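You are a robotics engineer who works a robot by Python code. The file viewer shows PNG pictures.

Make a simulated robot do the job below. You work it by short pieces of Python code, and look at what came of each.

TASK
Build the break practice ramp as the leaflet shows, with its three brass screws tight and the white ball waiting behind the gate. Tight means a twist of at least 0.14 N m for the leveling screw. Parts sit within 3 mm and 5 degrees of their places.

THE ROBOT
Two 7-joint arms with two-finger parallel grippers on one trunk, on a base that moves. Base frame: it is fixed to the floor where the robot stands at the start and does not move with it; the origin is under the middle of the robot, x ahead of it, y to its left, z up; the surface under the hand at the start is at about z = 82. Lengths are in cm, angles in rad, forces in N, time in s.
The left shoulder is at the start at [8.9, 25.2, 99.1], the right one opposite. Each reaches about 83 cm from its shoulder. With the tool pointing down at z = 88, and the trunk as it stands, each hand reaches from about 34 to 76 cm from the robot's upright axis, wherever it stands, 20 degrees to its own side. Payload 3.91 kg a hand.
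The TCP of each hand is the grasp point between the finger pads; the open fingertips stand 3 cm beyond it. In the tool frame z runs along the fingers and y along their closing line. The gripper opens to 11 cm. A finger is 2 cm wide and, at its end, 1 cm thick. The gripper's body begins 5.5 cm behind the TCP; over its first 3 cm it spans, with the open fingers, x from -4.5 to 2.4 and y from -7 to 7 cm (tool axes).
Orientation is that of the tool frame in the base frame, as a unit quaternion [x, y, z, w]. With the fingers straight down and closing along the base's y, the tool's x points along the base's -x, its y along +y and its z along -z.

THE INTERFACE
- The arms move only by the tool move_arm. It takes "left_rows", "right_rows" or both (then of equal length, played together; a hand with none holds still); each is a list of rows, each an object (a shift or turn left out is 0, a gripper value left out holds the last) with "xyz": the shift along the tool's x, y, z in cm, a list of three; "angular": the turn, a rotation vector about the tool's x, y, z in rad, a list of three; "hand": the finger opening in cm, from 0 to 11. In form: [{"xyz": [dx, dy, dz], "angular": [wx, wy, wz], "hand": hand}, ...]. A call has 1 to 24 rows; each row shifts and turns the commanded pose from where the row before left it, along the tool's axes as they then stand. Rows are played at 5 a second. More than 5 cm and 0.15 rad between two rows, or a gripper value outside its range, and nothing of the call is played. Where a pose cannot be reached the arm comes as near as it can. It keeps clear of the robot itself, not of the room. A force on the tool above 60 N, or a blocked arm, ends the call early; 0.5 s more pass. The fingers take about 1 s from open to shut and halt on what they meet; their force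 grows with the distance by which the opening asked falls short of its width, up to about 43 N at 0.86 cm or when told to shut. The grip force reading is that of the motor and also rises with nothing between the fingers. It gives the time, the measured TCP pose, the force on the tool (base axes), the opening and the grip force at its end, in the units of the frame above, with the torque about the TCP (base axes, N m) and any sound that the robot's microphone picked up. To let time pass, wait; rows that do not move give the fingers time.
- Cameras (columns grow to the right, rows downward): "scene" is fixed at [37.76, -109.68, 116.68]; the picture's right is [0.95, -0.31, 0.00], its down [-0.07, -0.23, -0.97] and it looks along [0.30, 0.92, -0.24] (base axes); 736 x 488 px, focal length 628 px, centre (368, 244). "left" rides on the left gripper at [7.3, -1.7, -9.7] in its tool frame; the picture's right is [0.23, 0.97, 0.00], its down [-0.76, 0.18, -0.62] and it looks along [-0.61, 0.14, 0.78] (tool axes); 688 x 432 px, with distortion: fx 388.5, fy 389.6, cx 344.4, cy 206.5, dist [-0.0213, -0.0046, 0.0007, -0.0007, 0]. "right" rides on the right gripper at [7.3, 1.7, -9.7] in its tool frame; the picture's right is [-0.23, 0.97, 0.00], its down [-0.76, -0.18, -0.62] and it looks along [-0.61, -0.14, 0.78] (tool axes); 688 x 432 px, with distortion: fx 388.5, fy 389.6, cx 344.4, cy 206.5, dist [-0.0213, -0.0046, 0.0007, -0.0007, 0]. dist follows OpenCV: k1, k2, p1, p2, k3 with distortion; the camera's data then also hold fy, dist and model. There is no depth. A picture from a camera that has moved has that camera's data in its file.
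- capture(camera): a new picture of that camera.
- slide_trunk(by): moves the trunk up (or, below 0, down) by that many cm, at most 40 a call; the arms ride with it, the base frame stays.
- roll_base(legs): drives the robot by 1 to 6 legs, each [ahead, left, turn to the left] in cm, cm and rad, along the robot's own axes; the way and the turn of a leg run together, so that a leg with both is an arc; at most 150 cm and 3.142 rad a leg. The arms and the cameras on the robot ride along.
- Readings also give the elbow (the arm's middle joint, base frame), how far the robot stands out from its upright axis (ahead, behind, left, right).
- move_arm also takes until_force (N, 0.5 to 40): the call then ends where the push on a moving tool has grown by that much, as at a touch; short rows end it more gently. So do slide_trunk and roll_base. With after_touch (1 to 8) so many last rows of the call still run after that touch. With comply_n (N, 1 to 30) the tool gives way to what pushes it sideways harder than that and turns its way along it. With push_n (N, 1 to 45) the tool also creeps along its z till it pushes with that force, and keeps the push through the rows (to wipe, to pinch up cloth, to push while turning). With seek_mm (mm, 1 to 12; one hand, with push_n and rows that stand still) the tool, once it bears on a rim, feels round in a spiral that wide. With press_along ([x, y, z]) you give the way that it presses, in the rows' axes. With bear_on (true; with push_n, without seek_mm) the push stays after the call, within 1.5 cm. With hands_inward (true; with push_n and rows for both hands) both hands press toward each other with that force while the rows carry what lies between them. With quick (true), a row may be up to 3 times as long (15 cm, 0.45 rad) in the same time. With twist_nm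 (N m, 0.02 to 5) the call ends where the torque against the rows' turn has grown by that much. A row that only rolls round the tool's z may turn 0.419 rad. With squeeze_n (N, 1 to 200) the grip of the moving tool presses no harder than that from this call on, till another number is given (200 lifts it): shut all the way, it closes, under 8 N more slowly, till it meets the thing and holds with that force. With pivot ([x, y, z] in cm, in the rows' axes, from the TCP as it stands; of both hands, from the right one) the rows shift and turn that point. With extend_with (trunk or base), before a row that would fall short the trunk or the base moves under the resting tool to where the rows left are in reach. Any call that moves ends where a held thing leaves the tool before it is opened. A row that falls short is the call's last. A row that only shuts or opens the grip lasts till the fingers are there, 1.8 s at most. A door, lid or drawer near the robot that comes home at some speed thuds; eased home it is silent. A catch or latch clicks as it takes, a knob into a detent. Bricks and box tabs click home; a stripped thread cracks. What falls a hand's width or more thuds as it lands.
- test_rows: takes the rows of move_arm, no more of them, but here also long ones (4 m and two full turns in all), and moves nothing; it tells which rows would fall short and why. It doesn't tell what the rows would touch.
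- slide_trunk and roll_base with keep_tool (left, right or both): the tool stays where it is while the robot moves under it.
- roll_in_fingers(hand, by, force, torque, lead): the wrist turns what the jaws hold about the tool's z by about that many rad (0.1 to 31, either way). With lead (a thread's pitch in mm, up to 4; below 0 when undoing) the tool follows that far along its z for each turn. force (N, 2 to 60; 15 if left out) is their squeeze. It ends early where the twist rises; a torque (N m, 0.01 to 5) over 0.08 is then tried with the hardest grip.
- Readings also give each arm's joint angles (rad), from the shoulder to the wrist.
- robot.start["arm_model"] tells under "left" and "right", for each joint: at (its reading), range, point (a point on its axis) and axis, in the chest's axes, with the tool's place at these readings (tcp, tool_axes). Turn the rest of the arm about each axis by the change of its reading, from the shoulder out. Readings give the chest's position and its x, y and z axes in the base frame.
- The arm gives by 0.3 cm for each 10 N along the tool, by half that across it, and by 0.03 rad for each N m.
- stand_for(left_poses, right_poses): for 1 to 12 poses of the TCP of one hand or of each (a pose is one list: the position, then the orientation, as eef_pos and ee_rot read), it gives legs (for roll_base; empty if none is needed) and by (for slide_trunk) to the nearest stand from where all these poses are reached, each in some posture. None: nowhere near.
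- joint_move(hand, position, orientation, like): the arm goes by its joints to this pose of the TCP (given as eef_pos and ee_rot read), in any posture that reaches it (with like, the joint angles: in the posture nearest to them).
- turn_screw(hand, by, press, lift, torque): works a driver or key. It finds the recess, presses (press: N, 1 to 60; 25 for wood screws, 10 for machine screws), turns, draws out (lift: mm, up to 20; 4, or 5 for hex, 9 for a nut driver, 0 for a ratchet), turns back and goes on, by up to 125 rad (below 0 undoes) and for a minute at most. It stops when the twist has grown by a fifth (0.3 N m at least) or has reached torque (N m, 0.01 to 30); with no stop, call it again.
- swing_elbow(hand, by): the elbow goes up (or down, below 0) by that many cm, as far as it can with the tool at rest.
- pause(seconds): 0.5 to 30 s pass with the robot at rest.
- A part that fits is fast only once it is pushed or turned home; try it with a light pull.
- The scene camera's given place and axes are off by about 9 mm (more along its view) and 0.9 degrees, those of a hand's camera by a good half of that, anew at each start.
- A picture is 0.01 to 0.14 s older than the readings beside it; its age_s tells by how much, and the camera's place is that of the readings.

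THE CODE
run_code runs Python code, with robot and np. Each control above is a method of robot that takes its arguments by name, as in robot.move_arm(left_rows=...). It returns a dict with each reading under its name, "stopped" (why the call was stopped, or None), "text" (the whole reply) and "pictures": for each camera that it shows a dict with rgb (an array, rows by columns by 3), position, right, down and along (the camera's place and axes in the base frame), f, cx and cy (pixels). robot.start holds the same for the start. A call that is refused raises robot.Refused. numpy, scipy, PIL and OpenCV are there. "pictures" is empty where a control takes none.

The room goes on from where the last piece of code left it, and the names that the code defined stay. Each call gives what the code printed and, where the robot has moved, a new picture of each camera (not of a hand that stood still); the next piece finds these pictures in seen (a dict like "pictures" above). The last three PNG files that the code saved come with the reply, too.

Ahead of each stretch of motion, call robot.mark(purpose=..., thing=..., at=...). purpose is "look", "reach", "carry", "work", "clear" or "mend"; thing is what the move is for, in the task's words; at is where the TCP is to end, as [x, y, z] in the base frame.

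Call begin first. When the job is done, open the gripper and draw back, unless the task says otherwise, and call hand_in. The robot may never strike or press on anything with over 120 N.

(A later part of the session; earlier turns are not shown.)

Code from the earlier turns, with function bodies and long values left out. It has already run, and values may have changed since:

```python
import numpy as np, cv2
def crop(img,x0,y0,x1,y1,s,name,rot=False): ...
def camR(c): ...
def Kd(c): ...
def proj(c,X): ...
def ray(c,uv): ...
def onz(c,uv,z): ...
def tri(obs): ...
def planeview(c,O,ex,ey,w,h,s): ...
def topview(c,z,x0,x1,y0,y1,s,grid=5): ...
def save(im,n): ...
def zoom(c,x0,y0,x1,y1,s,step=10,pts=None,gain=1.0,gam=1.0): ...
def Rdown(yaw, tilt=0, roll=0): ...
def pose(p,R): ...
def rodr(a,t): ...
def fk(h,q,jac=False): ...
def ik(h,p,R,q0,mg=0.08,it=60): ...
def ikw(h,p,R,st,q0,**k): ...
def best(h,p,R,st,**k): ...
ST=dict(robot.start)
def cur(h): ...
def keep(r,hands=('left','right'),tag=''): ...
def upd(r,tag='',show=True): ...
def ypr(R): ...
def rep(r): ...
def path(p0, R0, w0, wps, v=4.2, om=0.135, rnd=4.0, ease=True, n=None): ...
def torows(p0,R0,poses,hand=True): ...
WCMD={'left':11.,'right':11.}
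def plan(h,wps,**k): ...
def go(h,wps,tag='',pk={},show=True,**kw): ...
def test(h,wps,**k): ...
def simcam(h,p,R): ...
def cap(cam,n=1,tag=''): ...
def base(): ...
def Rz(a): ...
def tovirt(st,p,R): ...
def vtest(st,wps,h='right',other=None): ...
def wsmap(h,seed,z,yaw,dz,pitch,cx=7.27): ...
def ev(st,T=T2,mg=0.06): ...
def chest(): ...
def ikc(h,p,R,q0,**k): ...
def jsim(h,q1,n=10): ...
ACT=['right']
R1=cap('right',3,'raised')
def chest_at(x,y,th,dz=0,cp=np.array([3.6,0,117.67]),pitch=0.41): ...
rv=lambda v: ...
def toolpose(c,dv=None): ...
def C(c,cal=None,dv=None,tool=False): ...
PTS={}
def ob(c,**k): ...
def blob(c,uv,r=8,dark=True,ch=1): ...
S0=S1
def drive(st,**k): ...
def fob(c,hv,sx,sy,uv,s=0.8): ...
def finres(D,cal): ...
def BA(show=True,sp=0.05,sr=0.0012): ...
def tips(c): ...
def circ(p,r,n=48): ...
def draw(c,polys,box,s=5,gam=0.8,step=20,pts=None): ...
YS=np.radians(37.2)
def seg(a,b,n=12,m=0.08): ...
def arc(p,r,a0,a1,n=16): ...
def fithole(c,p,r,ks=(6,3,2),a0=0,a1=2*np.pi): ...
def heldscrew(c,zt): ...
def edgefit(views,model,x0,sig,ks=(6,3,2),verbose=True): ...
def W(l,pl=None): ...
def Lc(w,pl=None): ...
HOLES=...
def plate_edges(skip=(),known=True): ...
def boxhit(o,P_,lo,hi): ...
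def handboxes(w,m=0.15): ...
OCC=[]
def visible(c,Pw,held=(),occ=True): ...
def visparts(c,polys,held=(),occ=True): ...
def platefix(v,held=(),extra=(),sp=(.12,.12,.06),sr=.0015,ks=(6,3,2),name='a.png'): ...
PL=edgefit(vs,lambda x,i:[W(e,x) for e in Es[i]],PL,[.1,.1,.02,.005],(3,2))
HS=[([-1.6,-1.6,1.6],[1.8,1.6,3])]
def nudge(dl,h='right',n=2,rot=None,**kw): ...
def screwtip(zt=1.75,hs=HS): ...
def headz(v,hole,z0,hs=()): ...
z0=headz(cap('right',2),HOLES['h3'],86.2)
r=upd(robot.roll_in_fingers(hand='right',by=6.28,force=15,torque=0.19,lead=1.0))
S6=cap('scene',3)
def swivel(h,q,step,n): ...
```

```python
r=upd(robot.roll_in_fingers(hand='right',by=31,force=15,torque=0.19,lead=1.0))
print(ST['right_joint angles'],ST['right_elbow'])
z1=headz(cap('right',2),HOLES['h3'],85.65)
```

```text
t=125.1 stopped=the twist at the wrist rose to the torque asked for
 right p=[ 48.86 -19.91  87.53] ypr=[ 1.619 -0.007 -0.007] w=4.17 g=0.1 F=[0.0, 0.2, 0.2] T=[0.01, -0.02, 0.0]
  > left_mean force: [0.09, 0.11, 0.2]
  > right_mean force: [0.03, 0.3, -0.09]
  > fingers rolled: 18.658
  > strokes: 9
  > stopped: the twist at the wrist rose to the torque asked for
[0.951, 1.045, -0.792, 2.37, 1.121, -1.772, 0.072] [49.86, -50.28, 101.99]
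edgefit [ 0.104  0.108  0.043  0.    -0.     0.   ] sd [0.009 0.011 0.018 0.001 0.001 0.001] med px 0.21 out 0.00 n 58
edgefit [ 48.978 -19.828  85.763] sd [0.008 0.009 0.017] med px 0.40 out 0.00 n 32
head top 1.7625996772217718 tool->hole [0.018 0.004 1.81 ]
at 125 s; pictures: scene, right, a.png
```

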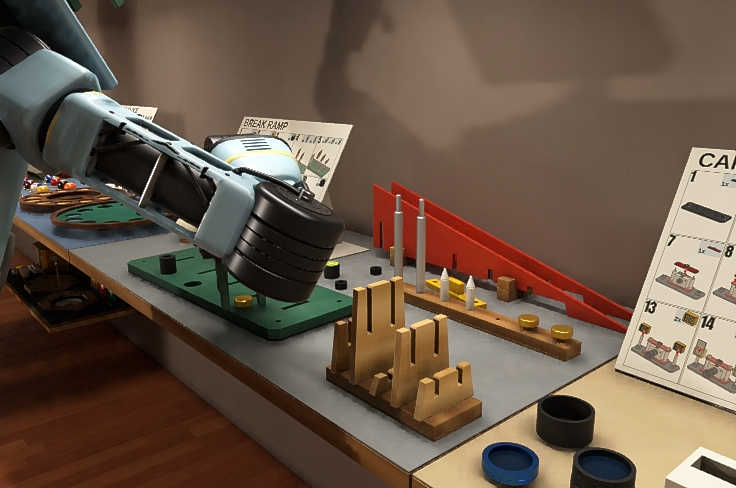

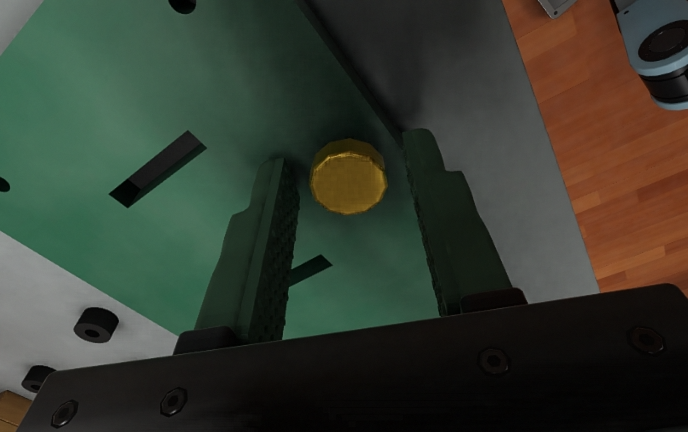

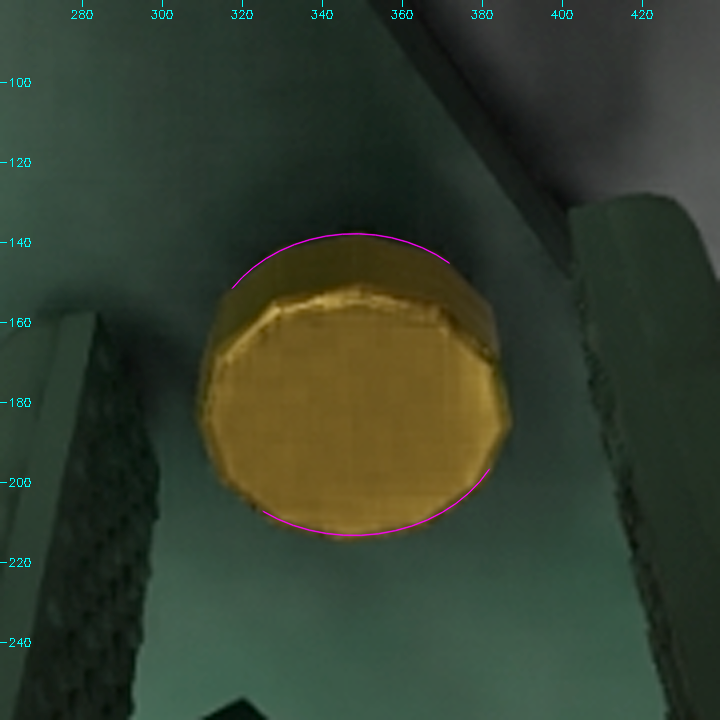

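```python
S7=cap('scene',6);H=W([-6.6,7.5,0])
u=proj(C(S7),H)
a=zoom(S7,u[0]-22,u[1]-24,u[0]+22,u[1]+10,16,5,gam=.7)
b=draw(C(S7),[circ(H,.7),circ(H+[0,0,.8],1.38),circ(H+[0,0,1.8],1.38)],(u[0]-22,u[1]-24,u[0]+22,u[1]+10),16,step=5,gam=.7)
save(np.hstack([a,b]),'a.png')
```

```text
at 125 s; pictures: a.png
```

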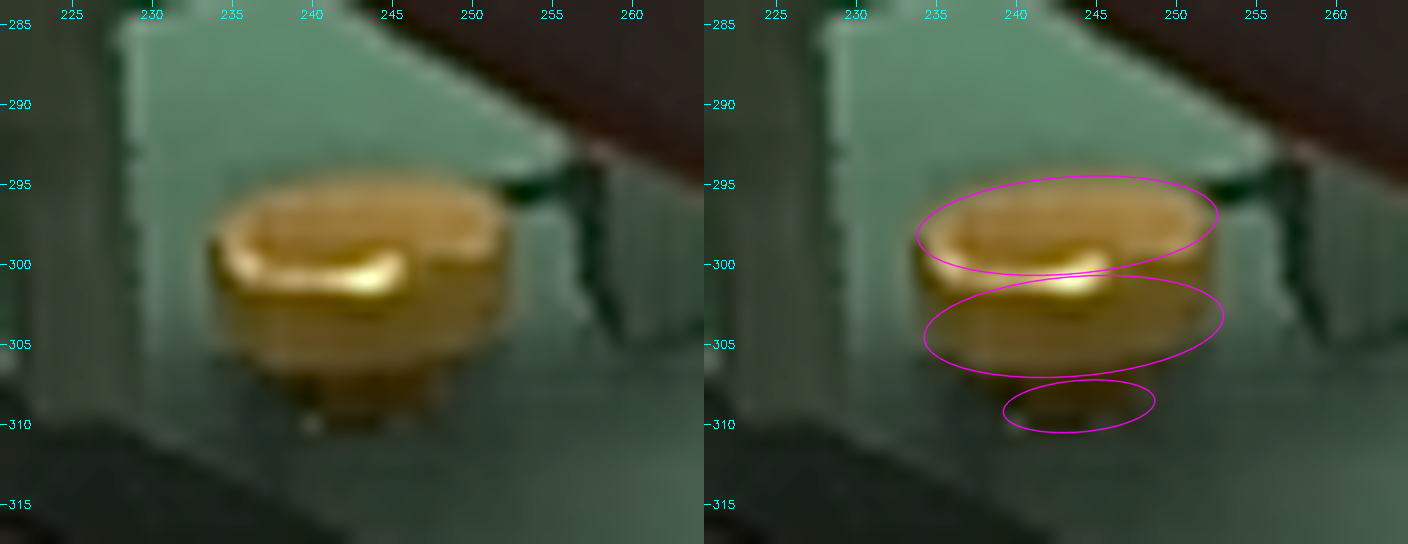

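```python
def armsim(h,wps,q=None,every=2,**k):
    p,R=cur(h);q=np.array(ST[h+'_joint angles'] if q is None else q);c,Rc=chest()
    for i,(pp,RR,w) in enumerate(ps_:=path(p,R,0,wps,**k)):
        q,e=ik(h,Rc.T@(pp-c),Rc.T@RR,q,mg=0.03); J=fk(h,q,True)[3]
        if i%every==0 or i==len(ps_)-1: print(pp.round(1),'elbow',(c+Rc@J[3]).round(1),q.round(2),round(e,1))
    return q
p,R=cur('right');B=PTS['scrB']
wp=[(p+[0,0,4],None,None),([66,-31,97],Rdown(1.0),None),([B[0]-2,B[1]+1,93],Rdown(YS),None),([B[0],B[1],89.5],None,None)]
armsim('right',wp)
```

```text
[ 48.9 -19.9  89.1] elbow [ 50.1 -50.1 102.4] [ 0.98  1.05 -0.77  2.39  1.17 -1.8   0.09] 0.0
[ 52.6 -22.3  92.7] elbow [ 50.1 -52.4 105.7] [ 1.01  1.16 -0.65  2.34  1.31 -1.8   0.1 ] 0.0
[ 59.  -26.4  94.8] elbow [ 49.1 -55.3 109.4] [ 0.99  1.3  -0.56  2.17  1.4  -1.73  0.09] 0.0
[ 65.4 -30.5  96.5] elbow [ 48.8 -56.2 111. ] [ 1.02  1.35 -0.52  1.96  1.44 -1.73  0.07] 0.0
[ 72.1 -34.1  95.6] elbow [ 49.7 -54.8 109.8] [ 1.07  1.29 -0.52  1.67  1.36 -1.74 -0.03] 0.0
[ 78.9 -37.5  93.9] elbow [ 51.8 -51.4 108.3] [ 1.21  1.16 -0.56  1.31  1.22 -1.75 -0.16] 0.0
[ 84.1 -40.1  90.8] elbow [ 54.  -47.  107.8] [ 1.36  1.02 -0.61  0.91  1.08 -1.68 -0.34] 0.0
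[ 84.9 -40.5  89.5] elbow [ 54.5 -45.9 107.7] [ 1.38  0.99 -0.63  0.82  1.05 -1.65 -0.39] 0.0
at 125 s; pictures: none, as the robot has not moved
```

```python
def go(h,wps,tag='',pk={},show=True,tail=1,**kw):
    rows=plan(h,wps,**pk)+[{'xyz':[0,0,0]}]*tail
    for i in range(0,len(rows),24):
        r=robot.move_arm(**{h+'_rows':rows[i:i+24]},**kw)
        upd(r,tag,show and (i+24>=len(rows) or bool(r['stopped'])))
        if r['stopped']:break
    ws=[x['hand'] for x in rows if 'hand' in x]
    if ws: WCMD[h]=ws[-1]
    if show: print('  q',ST[h+'_joint angles'],'elbow',ST[h+'_elbow'])
    return r
def rep(r):
    s='t=%.1f stopped=%s'%(ST['time'],r.get('stopped'))
    for h in ACT:
        p,R=cur(h)
        s+='\n %s p=%s ypr=%s w=%.2f g=%.1f F=%s T=%s'%(h,p,ypr(R),ST[h+'_gripper_width'],ST[h+'_grasp_force'],ST[h+'_wrist_force'],ST[h+'_torque'])
    print(s)
    known=('time','left_','right_','trunk travel','robot x','stands out','chest ','left joints allow','right joints allow','stopped in row')
    for l in r['text'].split('\n'):
        if l and (not l.startswith(known) or ('mean' in l and l.split('_')[0] in ACT)): print('  >',l)
WCMD['right']=4.2
robot.mark(purpose='reach',thing='brass screw',at=[B[0],B[1],87.3])
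r=upd(robot.swing_elbow(hand='right',by=8));print(ST['right_joint angles'],ST['right_elbow'])
p,R=cur('right')
wp=[(p+[0,0,4],None,None),([66,-31,97],Rdown(1.0),None),([B[0]-2,B[1]+1,93],Rdown(YS),None),([B[0],B[1],89.3],None,3.9)]
r=go('right',wp,pk=dict(v=3.8,rnd=3))
def standscrew(v,P0):
    c=C(v); yaw=ypr(v['tR'])[0]
    m=lambda x,i:[arc([x[0],x[1],85.48-.08],1.36,yaw-.9,yaw+.9),arc([x[0],x[1],85.48-.93],1.36,yaw+np.pi-.9,yaw+np.pi+.7)]
    x=edgefit([c],m,P0[:2],[.3,.3],(9,4,2)); save(draw(c,m(x,0),(240,80,460,260),4),'a.png'); return x
xb=standscrew(cap('right',2),B);print(xb-cur('right')[0][:2])
```

```text
t=126.6 stopped=None
 right p=[ 48.85 -19.91  87.52] ypr=[ 1.619 -0.007 -0.007] w=4.17 g=0.1 F=[-0.8, 1.5, 0.2] T=[0.01, -0.01, 0.01]
[1.487, 1.171, -1.408, 2.37, 1.218, -1.51, 0.182] [52.68, -50.4, 109.65]
t=130.2 stopped=None
 right p=[ 84.89 -40.49  89.58] ypr=[ 0.647  0.004 -0.001] w=3.90 g=0.2 F=[0.3, -0.7, 0.1] T=[-0.02, 0.0, 0.01]
  q [1.651, 1.086, -1.264, 0.815, 1.45, -1.471, -0.332] elbow [54.85, -47.22, 111.93]
edgefit [ 84.826 -40.473] sd [0.009 0.011] med px 0.30 out 0.00 n 32
[-0.064  0.017]
at 130 s; pictures: scene, right, a.png
```

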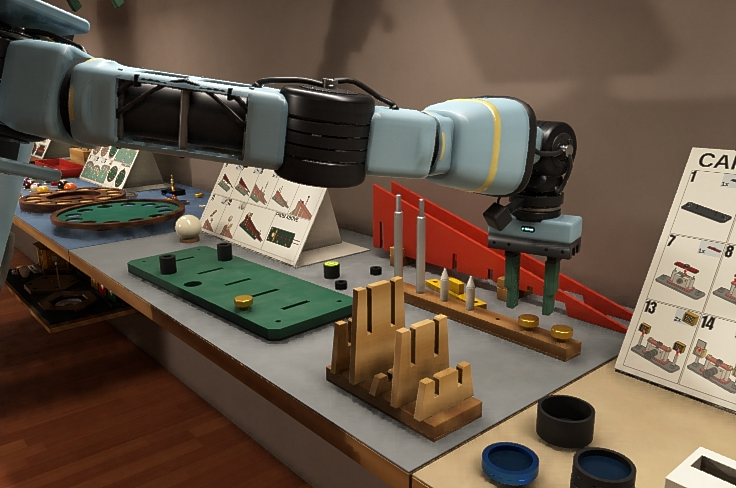

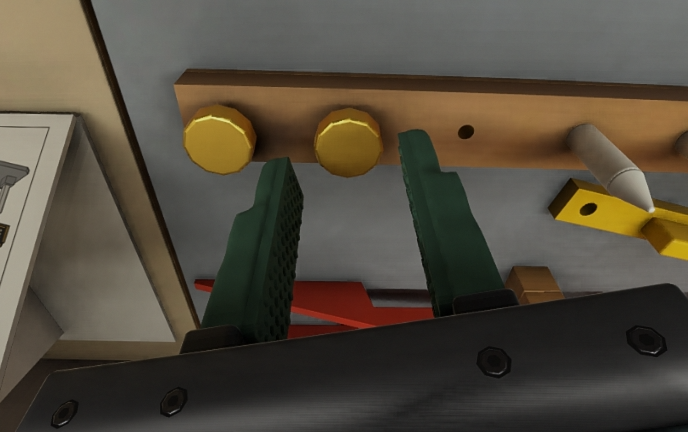

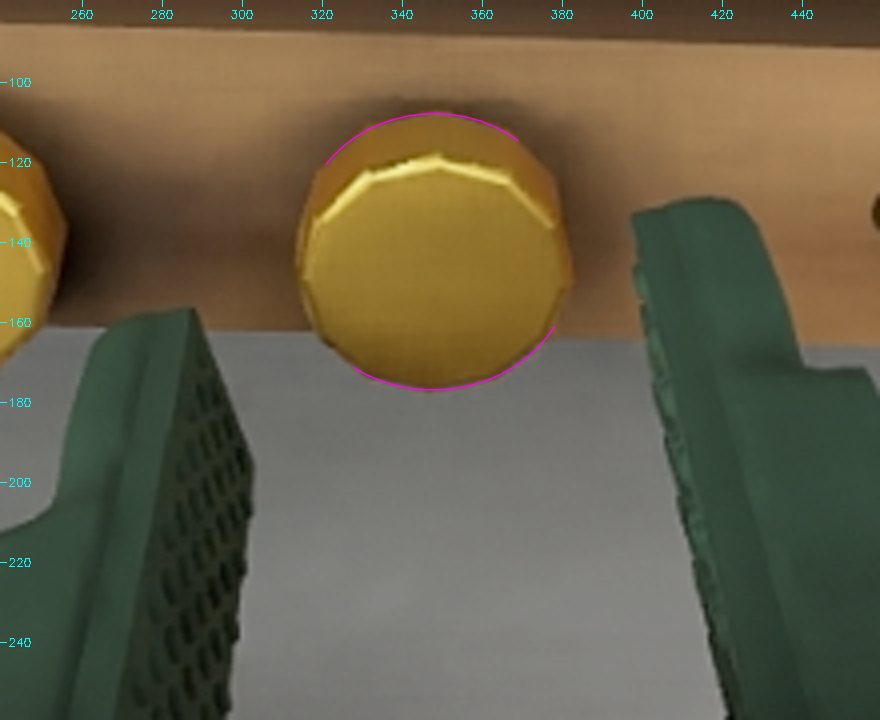

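```python
def shut(n=30,h='right'):
    r=upd(robot.move_arm(**{h+'_rows':[{'hand':0}]},squeeze_n=n));WCMD[h]=0;return r
r=go('right',[([xb[0],xb[1],87.35],Rdown(YS),3.7)],pk=dict(v=1.0))
shut(30)
p,R=cur('right');ZT=p[2]-85.5;print('zt',ZT)
for n in('h1','h2'):
    H=W([*HOLES[n][:2],0]);print(H)
    wp=[(p+[0,0,2.0],None,None),(p+[0,0,5.5],None,None),([68,-31,96],None,None),([52,-12,96],Rdown(0.9),None),([H[0]+1,H[1]-2,93],Rdown(1.3),None),([H[0],H[1],90.8],Rdown(1.3),None)]
    test('right',wp,v=4.3); armsim('right',wp,every=4)
```

```text
t=131.2 stopped=None
 right p=[ 84.75 -40.41  87.19] ypr=[0.647 0.    0.006] w=3.72 g=0.1 F=[0.8, -0.4, 0.5] T=[0.02, 0.02, 0.0]
  q [1.604, 1.061, -1.257, 0.777, 1.461, -1.431, -0.351] elbow [55.19, -46.47, 110.92]
t=132.0 stopped=None
 right p=[ 84.79 -40.55  87.35] ypr=[ 0.647 -0.004 -0.001] w=2.67 g=27.7 F=[-0.1, -0.3, 0.2] T=[-0.03, -0.01, 0.01]
  > right_mean force: [-0.15, -0.17, -0.17]
zt 1.8499999999999943
[34.609 12.641 84.   ]
21 rows: every row is in reach
[ 84.8 -40.6  89. ] elbow [ 54.9 -47.  111.6] [ 1.63  1.08 -1.26  0.81  1.45 -1.47 -0.33] 0.0
[ 74.4 -34.7  94.8] elbow [ 50.9 -54.4 114.3] [ 1.63  1.35 -1.24  1.55  1.49 -1.56  0.15] 0.0
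[ 62.1 -23.9  96. ] elbow [ 51.9 -53.  113.9] [ 1.64  1.29 -1.24  2.04  1.49 -1.62  0.59] 0.0
[ 51.4 -11.1  95.8] elbow [ 56.7 -41.2 110.8] [ 1.68  0.9  -1.28  2.17  1.44 -1.71  0.93] 0.0
[41.6  2.4 94.1] elbow [ 55.7 -24.7 108.6] [ 1.7   0.39 -1.39  1.98  1.36 -1.74  0.99] 0.0
[34.6 12.6 90.8] elbow [ 49.9 -14.1 107.5] [ 1.68  0.03 -1.47  1.64  1.28 -1.67  0.88] 0.0
[45.019 17.529 84.   ]
21 rows: every row is in reach
[ 84.8 -40.6  89. ] elbow [ 54.9 -47.  111.6] [ 1.63  1.08 -1.26  0.81  1.45 -1.47 -0.33] 0.0
[ 74.4 -34.6  94.8] elbow [ 50.8 -54.5 114.4] [ 1.63  1.35 -1.24  1.55  1.49 -1.56  0.15] 0.0
[ 62.  -23.9  96. ] elbow [ 51.9 -53.  113.8] [ 1.64  1.29 -1.24  2.04  1.49 -1.62  0.59] 0.0
[ 51.9 -10.7  95.8] elbow [ 56.8 -40.9 110.8] [ 1.68  0.89 -1.28  2.15  1.44 -1.71  0.91] 0.0
[48.2  5.5 94.1] elbow [ 55.8 -24.2 109.5] [ 1.73  0.38 -1.37  1.73  1.35 -1.71  0.76] 0.0
[45.  17.5 90.8] elbow [ 49.6 -13.  109.3] [ 1.74 -0.   -1.44  1.23  1.3  -1.61  0.51] 0.0
at 132 s; pictures: scene, right
```

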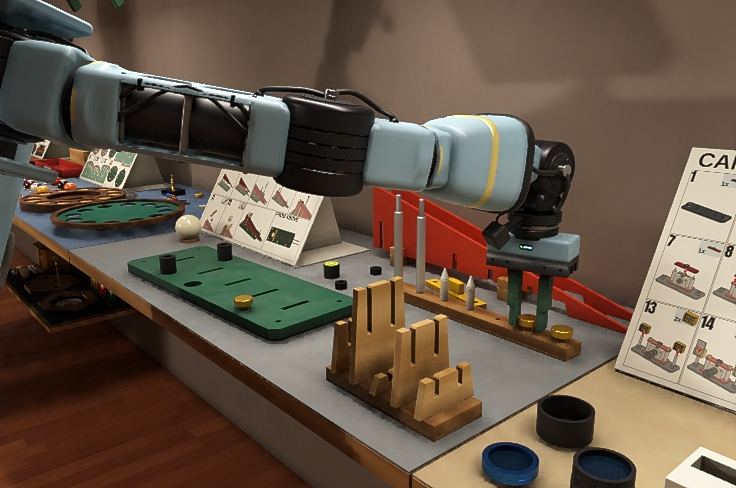

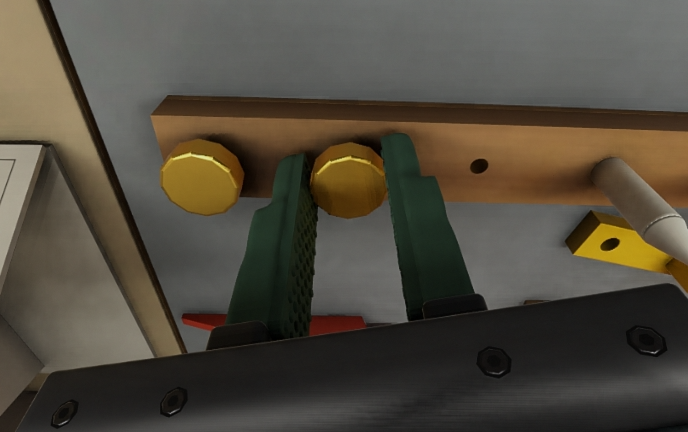

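```python
H=W([*HOLES['h1'][:2],0])
robot.mark(purpose='carry',thing='brass screw',at=[H[0],H[1],88.0])
wp=[(p+[0,0,2.0],None,None),(p+[0,0,5.5],None,None),([68,-31,96],None,None),([52,-12,96],Rdown(0.9),None),([H[0]+2,H[1]-3,93.5],Rdown(1.1),None),([H[0],H[1],90.8],Rdown(1.1),None)]
r=go('right',wp,pk=dict(v=4.3,rnd=3))
R8=cap('right',3,'overh1')
E=[W(e) for e in plate_edges()]+[circ(W([s*5.75,33,3]),r_) for s in(-1,1) for r_ in(.65,1.3)]
save(draw(C(R8),visparts(C(R8),E,HS),(0,0,688,340),2.2,gam=.7),'a.png')
```

```text
t=136.7 stopped=None
 right p=[34.37 12.67 90.78] ypr=[1.103 0.003 0.005] w=2.67 g=27.4 F=[-0.3, -1.0, -0.2] T=[-0.02, 0.01, -0.02]
  q [1.676, 0.03, -1.468, 1.644, 1.271, -1.676, 1.08] elbow [49.73, -14.24, 107.1]
at 137 s; pictures: scene, right, a.png
```

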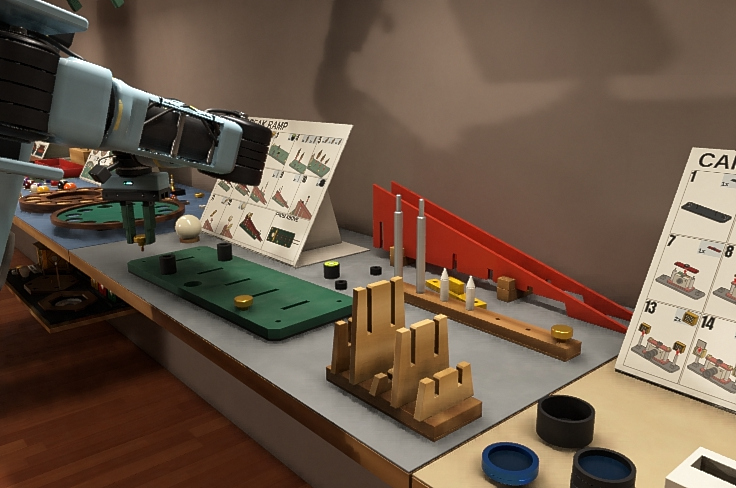

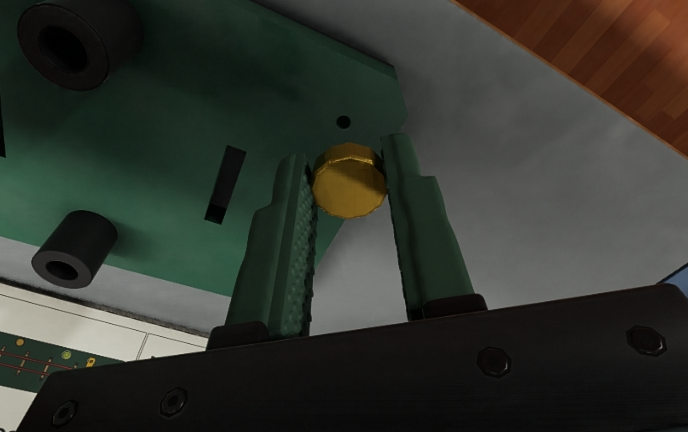

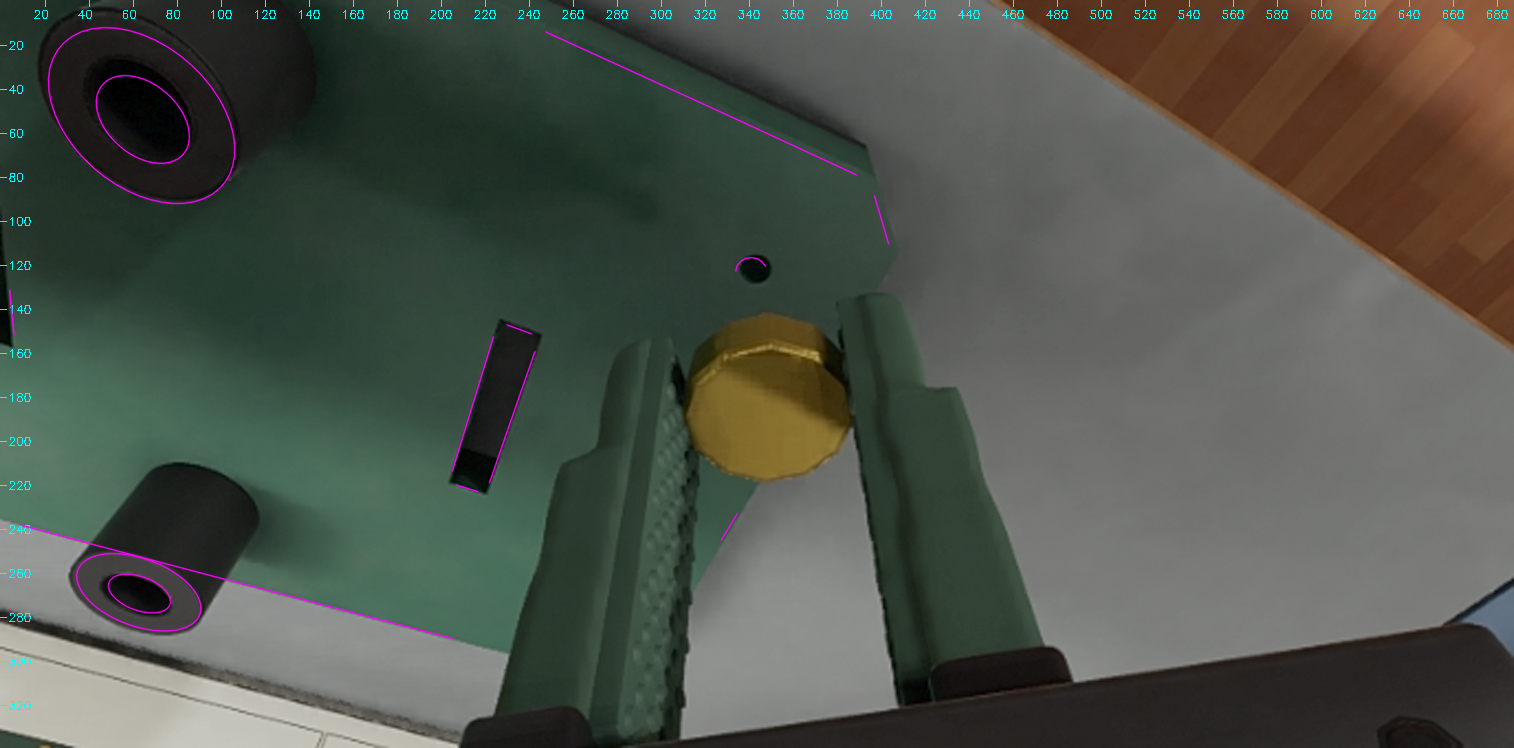

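```python
OCC[:]=[([s*5.8-1.5,31.5,0],[s*5.8+1.5,34.5,2.9]) for s in(-1,1)]+[([-8.1,6,0],[-5.1,9,1.8])]
SKIP=['h1','h2','pocket','s2']
tp,tR=platefix(R8,HS,name='a.png');c=C(R8)
hp,hr=fithole(c,W([-5.8,43,0]),.318);print('h1',Lc(hp))
for s in(-1,1):
    q,rr_=fithole(c,W([s*5.8,33,3]),.78,(5,3,2));print('sock',Lc(q),rr_)
sx,im=heldscrew(R8,ZT);tip=Lc(tp+tR@[sx[0],sx[1],ZT+2.8]);print('tip',tip)
save(draw(c,[circ(q,rr_),circ(hp,hr)],(0,0,200,300),4,gam=.5),'b.png')
```

```text
edgefit [ 0.159  0.04  -0.117 -0.     0.001  0.   ] sd [0.014 0.016 0.027 0.001 0.001 0.001] med px 0.20 out 0.00 n 41
edgefit [34.61  12.65   0.317] sd [0.008 0.009 0.006] med px 0.10 out 0.00 n 32
h1 [-5.796 43.008  0.   ]
edgefit [38.897  3.558  0.749] sd [0.007 0.006 0.005] med px 0.17 out 0.10 n 31
sock [-5.78  32.956  3.   ] 0.7486109817312446
edgefit [49.383  8.498  0.718] sd [0.014 0.011 0.008] med px 0.28 out 0.00 n 32
sock [ 5.812 32.97   3.   ] 0.7184457188011775
edgefit [-0.22  -0.017  1.376] sd [0.007 0.011 0.006] med px 0.29 out 0.00 n 32
tip [-5.668 43.248  2.014]
at 137 s; pictures: a.png, b.png
```

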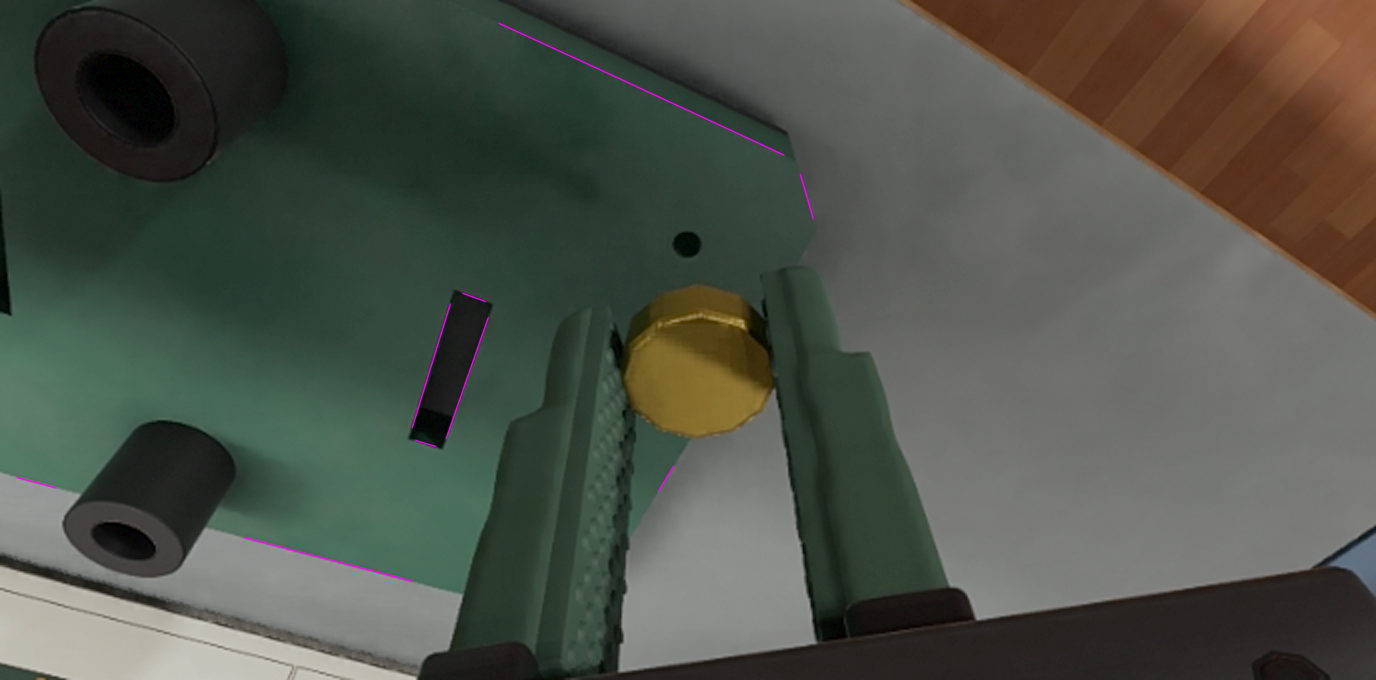

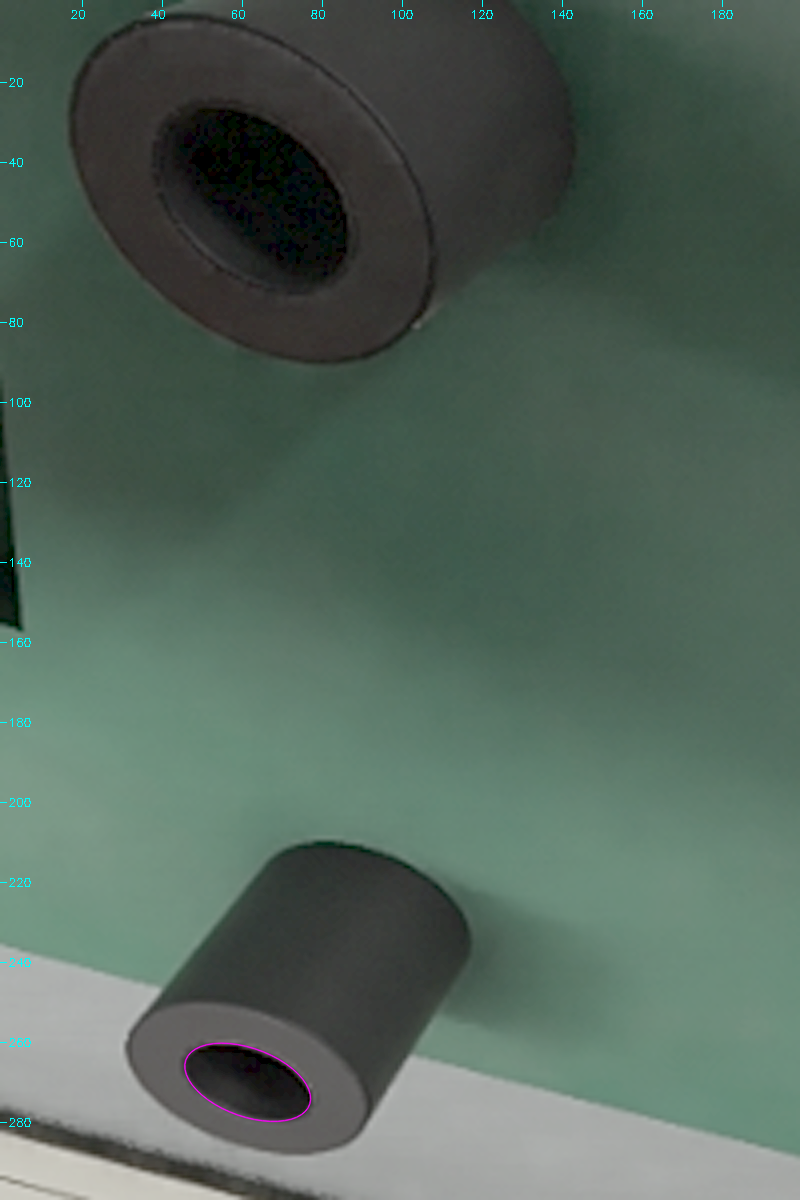

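```python
HOLES['h2']=(5.8,43,.318);SKIP=['pocket','s2']
def nudge(dl,h='right',n=2,rot=None,tail=1,**kw):
    p,R=cur(h); d=Rz(PL[3])@np.array(dl,float); a=np.zeros(3) if rot is None else R.T@Rz(PL[3])@np.array(rot,float)
    rows=[{'xyz':list(map(float,R.T@d/n)),'angular':list(map(float,a/n))} for _ in range(n)]+[{'xyz':[0,0,0]}]*tail
    return upd(robot.move_arm(**{h+'_rows':rows},**kw))
def screwtip(zt=1.75,hs=HS,v=None):
    v=v or cap('right',2); tp,tR=platefix(v,hs,name='a.png'); sx,_=heldscrew(v,zt); t=Lc(tp+tR@[sx[0],sx[1],zt+2.8]); print('tip local',t); return t
ZT=1.7
t=screwtip(ZT,v=R8)
r=nudge([-5.8-t[0],43-t[1],0.3-t[2]],n=3); t=screwtip(ZT)
```

```text
edgefit [ 0.158  0.039 -0.119 -0.     0.001  0.   ] sd [0.012 0.015 0.026 0.001 0.001 0.001] med px 0.18 out 0.00 n 49
edgefit [-0.116  0.003  1.359] sd [0.007 0.011 0.006] med px 0.31 out 0.00 n 32
tip local [-5.763 43.197  2.161]
t=137.6 stopped=None
 right p=[34.7  12.25 89.  ] ypr=[1.103 0.002 0.003] w=2.67 g=27.0 F=[-0.3, 0.3, 0.2] T=[0.02, 0.02, 0.0]
edgefit [ 0.041  0.147 -0.12  -0.     0.001  0.   ] sd [0.01  0.014 0.023 0.001 0.001 0.001] med px 0.10 out 0.00 n 45
edgefit [-0.112 -0.008  1.36 ] sd [0.007 0.011 0.006] med px 0.33 out 0.00 n 32
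tip local [-5.697 42.805  0.38 ]
at 138 s; pictures: scene, right, a.png
```

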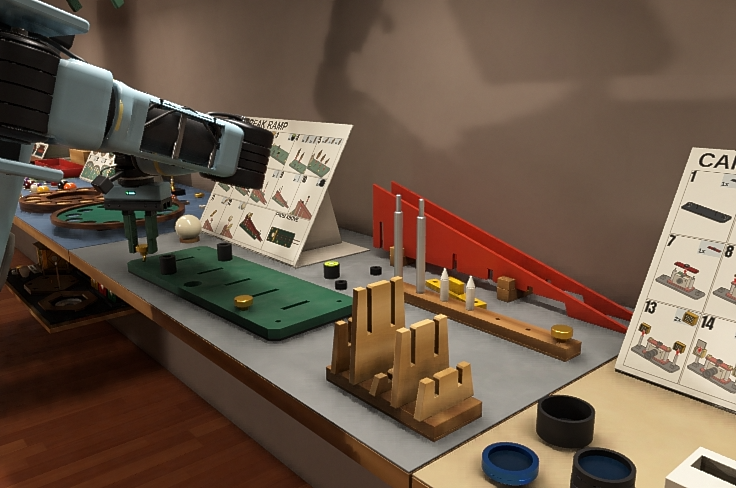

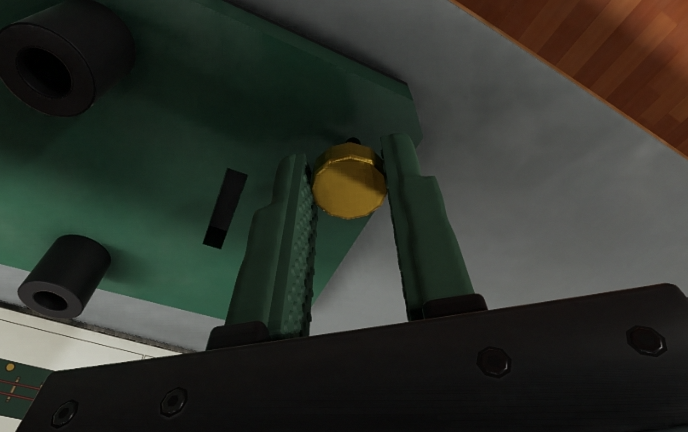

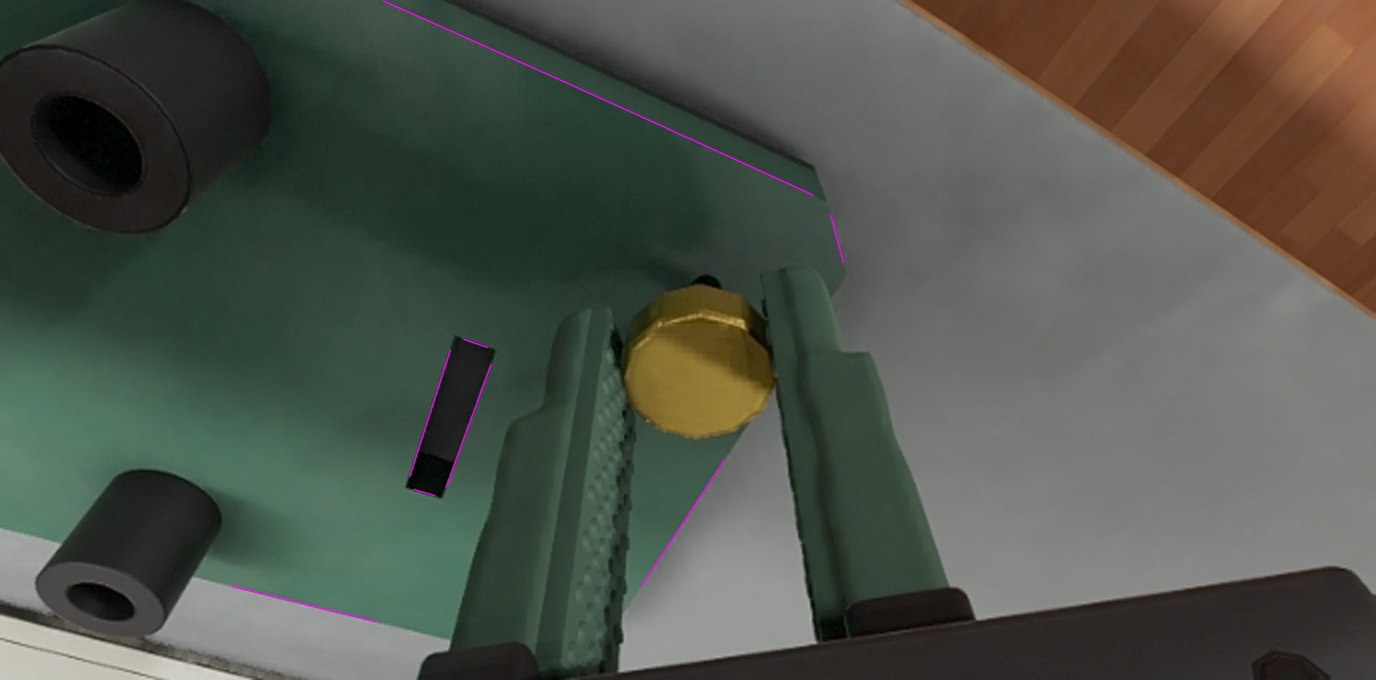

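```python
def lower(d,step=0.15,f=5,h='right',**kw):
    p,R=cur(h); n=int(np.ceil(d/step)); v=list(map(float,R.T@np.array([0,0,-d/n])))
    return upd(robot.move_arm(**{h+'_rows':[{'xyz':v}]*n},until_force=f,**kw))
r=nudge([-5.8-t[0],43-t[1],0.22-t[2]],n=2,tail=2); t=screwtip(ZT)
if np.hypot(t[0]+5.8,t[1]-43)<0.07:
    r=lower(1.4); t=screwtip(ZT)
```

```text
t=138.5 stopped=None
 right p=[34.41 12.58 88.88] ypr=[1.103 0.004 0.007] w=2.67 g=27.1 F=[0.3, 0.4, -0.7] T=[0.02, 0.0, 0.04]
  > right_mean force: [0.07, 0.32, -0.58]
edgefit [ 0.084 -0.029 -0.118 -0.     0.001  0.   ] sd [0.012 0.015 0.024 0.001 0.001 0.001] med px 0.23 out 0.00 n 41
edgefit [-0.113 -0.008  1.359] sd [0.007 0.011 0.006] med px 0.29 out 0.00 n 32
tip local [-5.856 43.067  0.262]
at 139 s; pictures: scene, a.png
```

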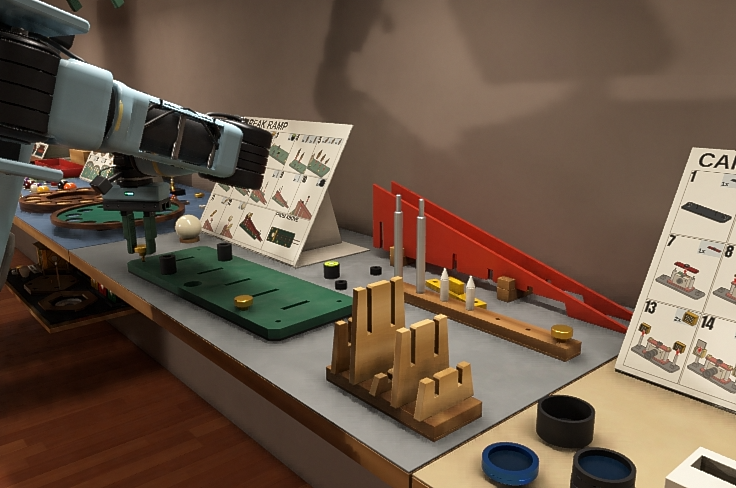

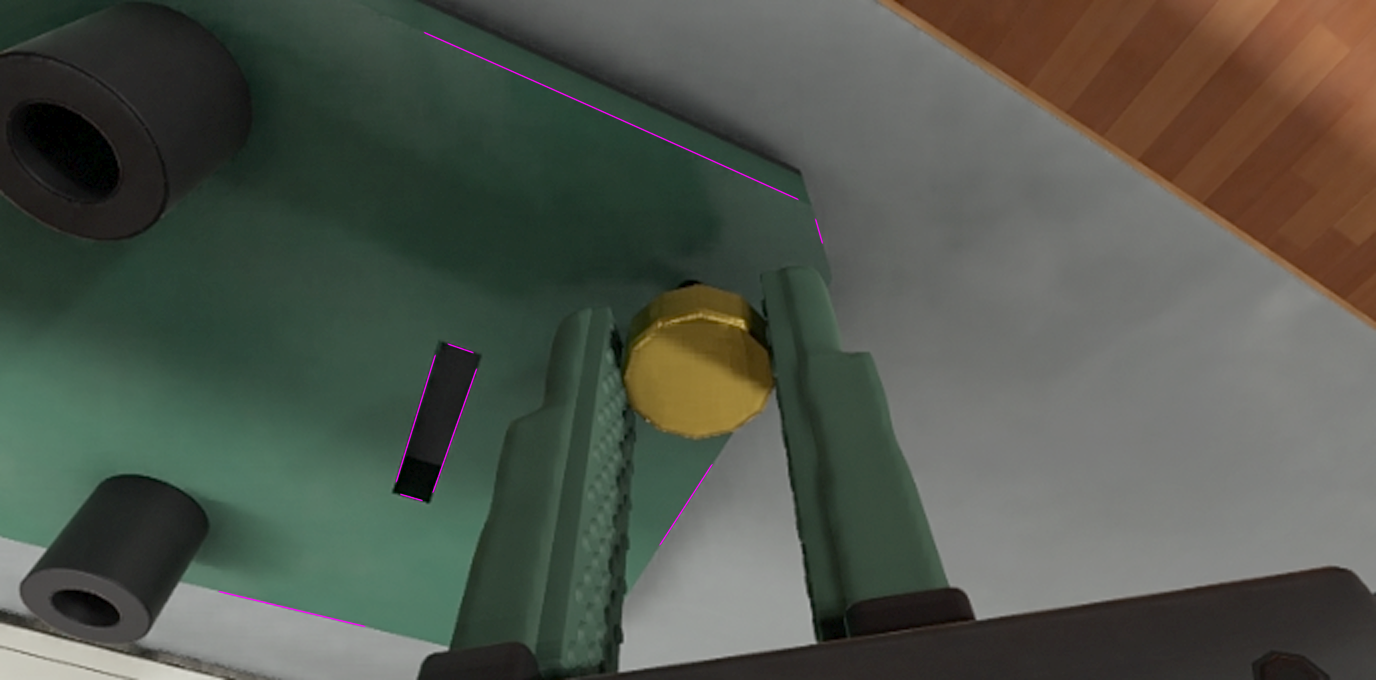

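```python
def qtip(zt):
    import io,contextlib
    with contextlib.redirect_stdout(io.StringIO()): t=screwtip(zt)
    return t
for i in range(3):
    upd(robot.pause(seconds=0.5),show=False); print(ST['time'],cur('right')[0],qtip(ZT))
```

```text
139.0 [34.41 12.59 88.88] [-5.86  43.072  0.266]
139.5 [34.41 12.59 88.89] [-5.857 43.073  0.269]
140.0 [34.41 12.59 88.89] [-5.857 43.072  0.269]
at 140 s; pictures: scene, a.png
```

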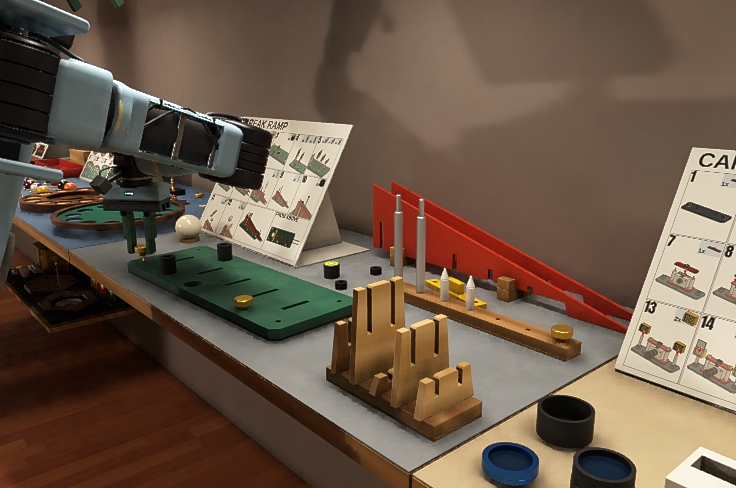

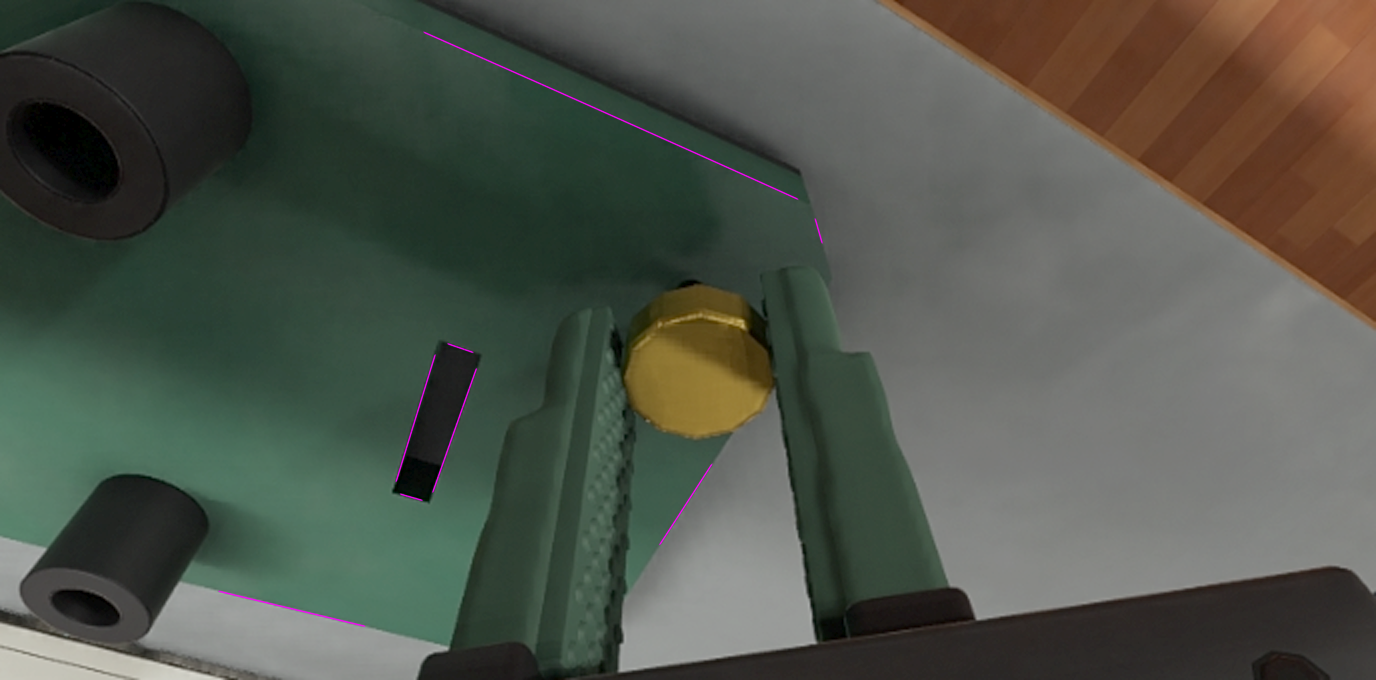

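```python
def insert(corr,d,step=0.15,f=5,first=0.08,h='right',**kw):
    p,R=cur(h); n=int(np.ceil(d/step)); v=list(map(float,R.T@np.array([0,0,-d/n])))
    r0={'xyz':list(map(float,R.T@(Rz(PL[3])@np.array([corr[0],corr[1],-first]))))}
    return upd(robot.move_arm(**{h+'_rows':[r0]+[{'xyz':v}]*n},until_force=f,**kw))
r=insert([0.05,-0.06],1.3); print(qtip(ZT))
```

```text
t=142.1 stopped=stopped in row 8 (right hand): the force on the tool changed by as much as was asked; the commanded pose now lies on the row's line, as far along as the tool got
 right p=[34.49 12.45 88.15] ypr=[1.103 0.002 0.003] w=2.67 g=27.5 F=[0.6, -0.3, 0.0] T=[-0.01, -0.02, 0.0]
[-5.813 43.014 -0.567]
at 142 s; pictures: scene, right, a.png
```

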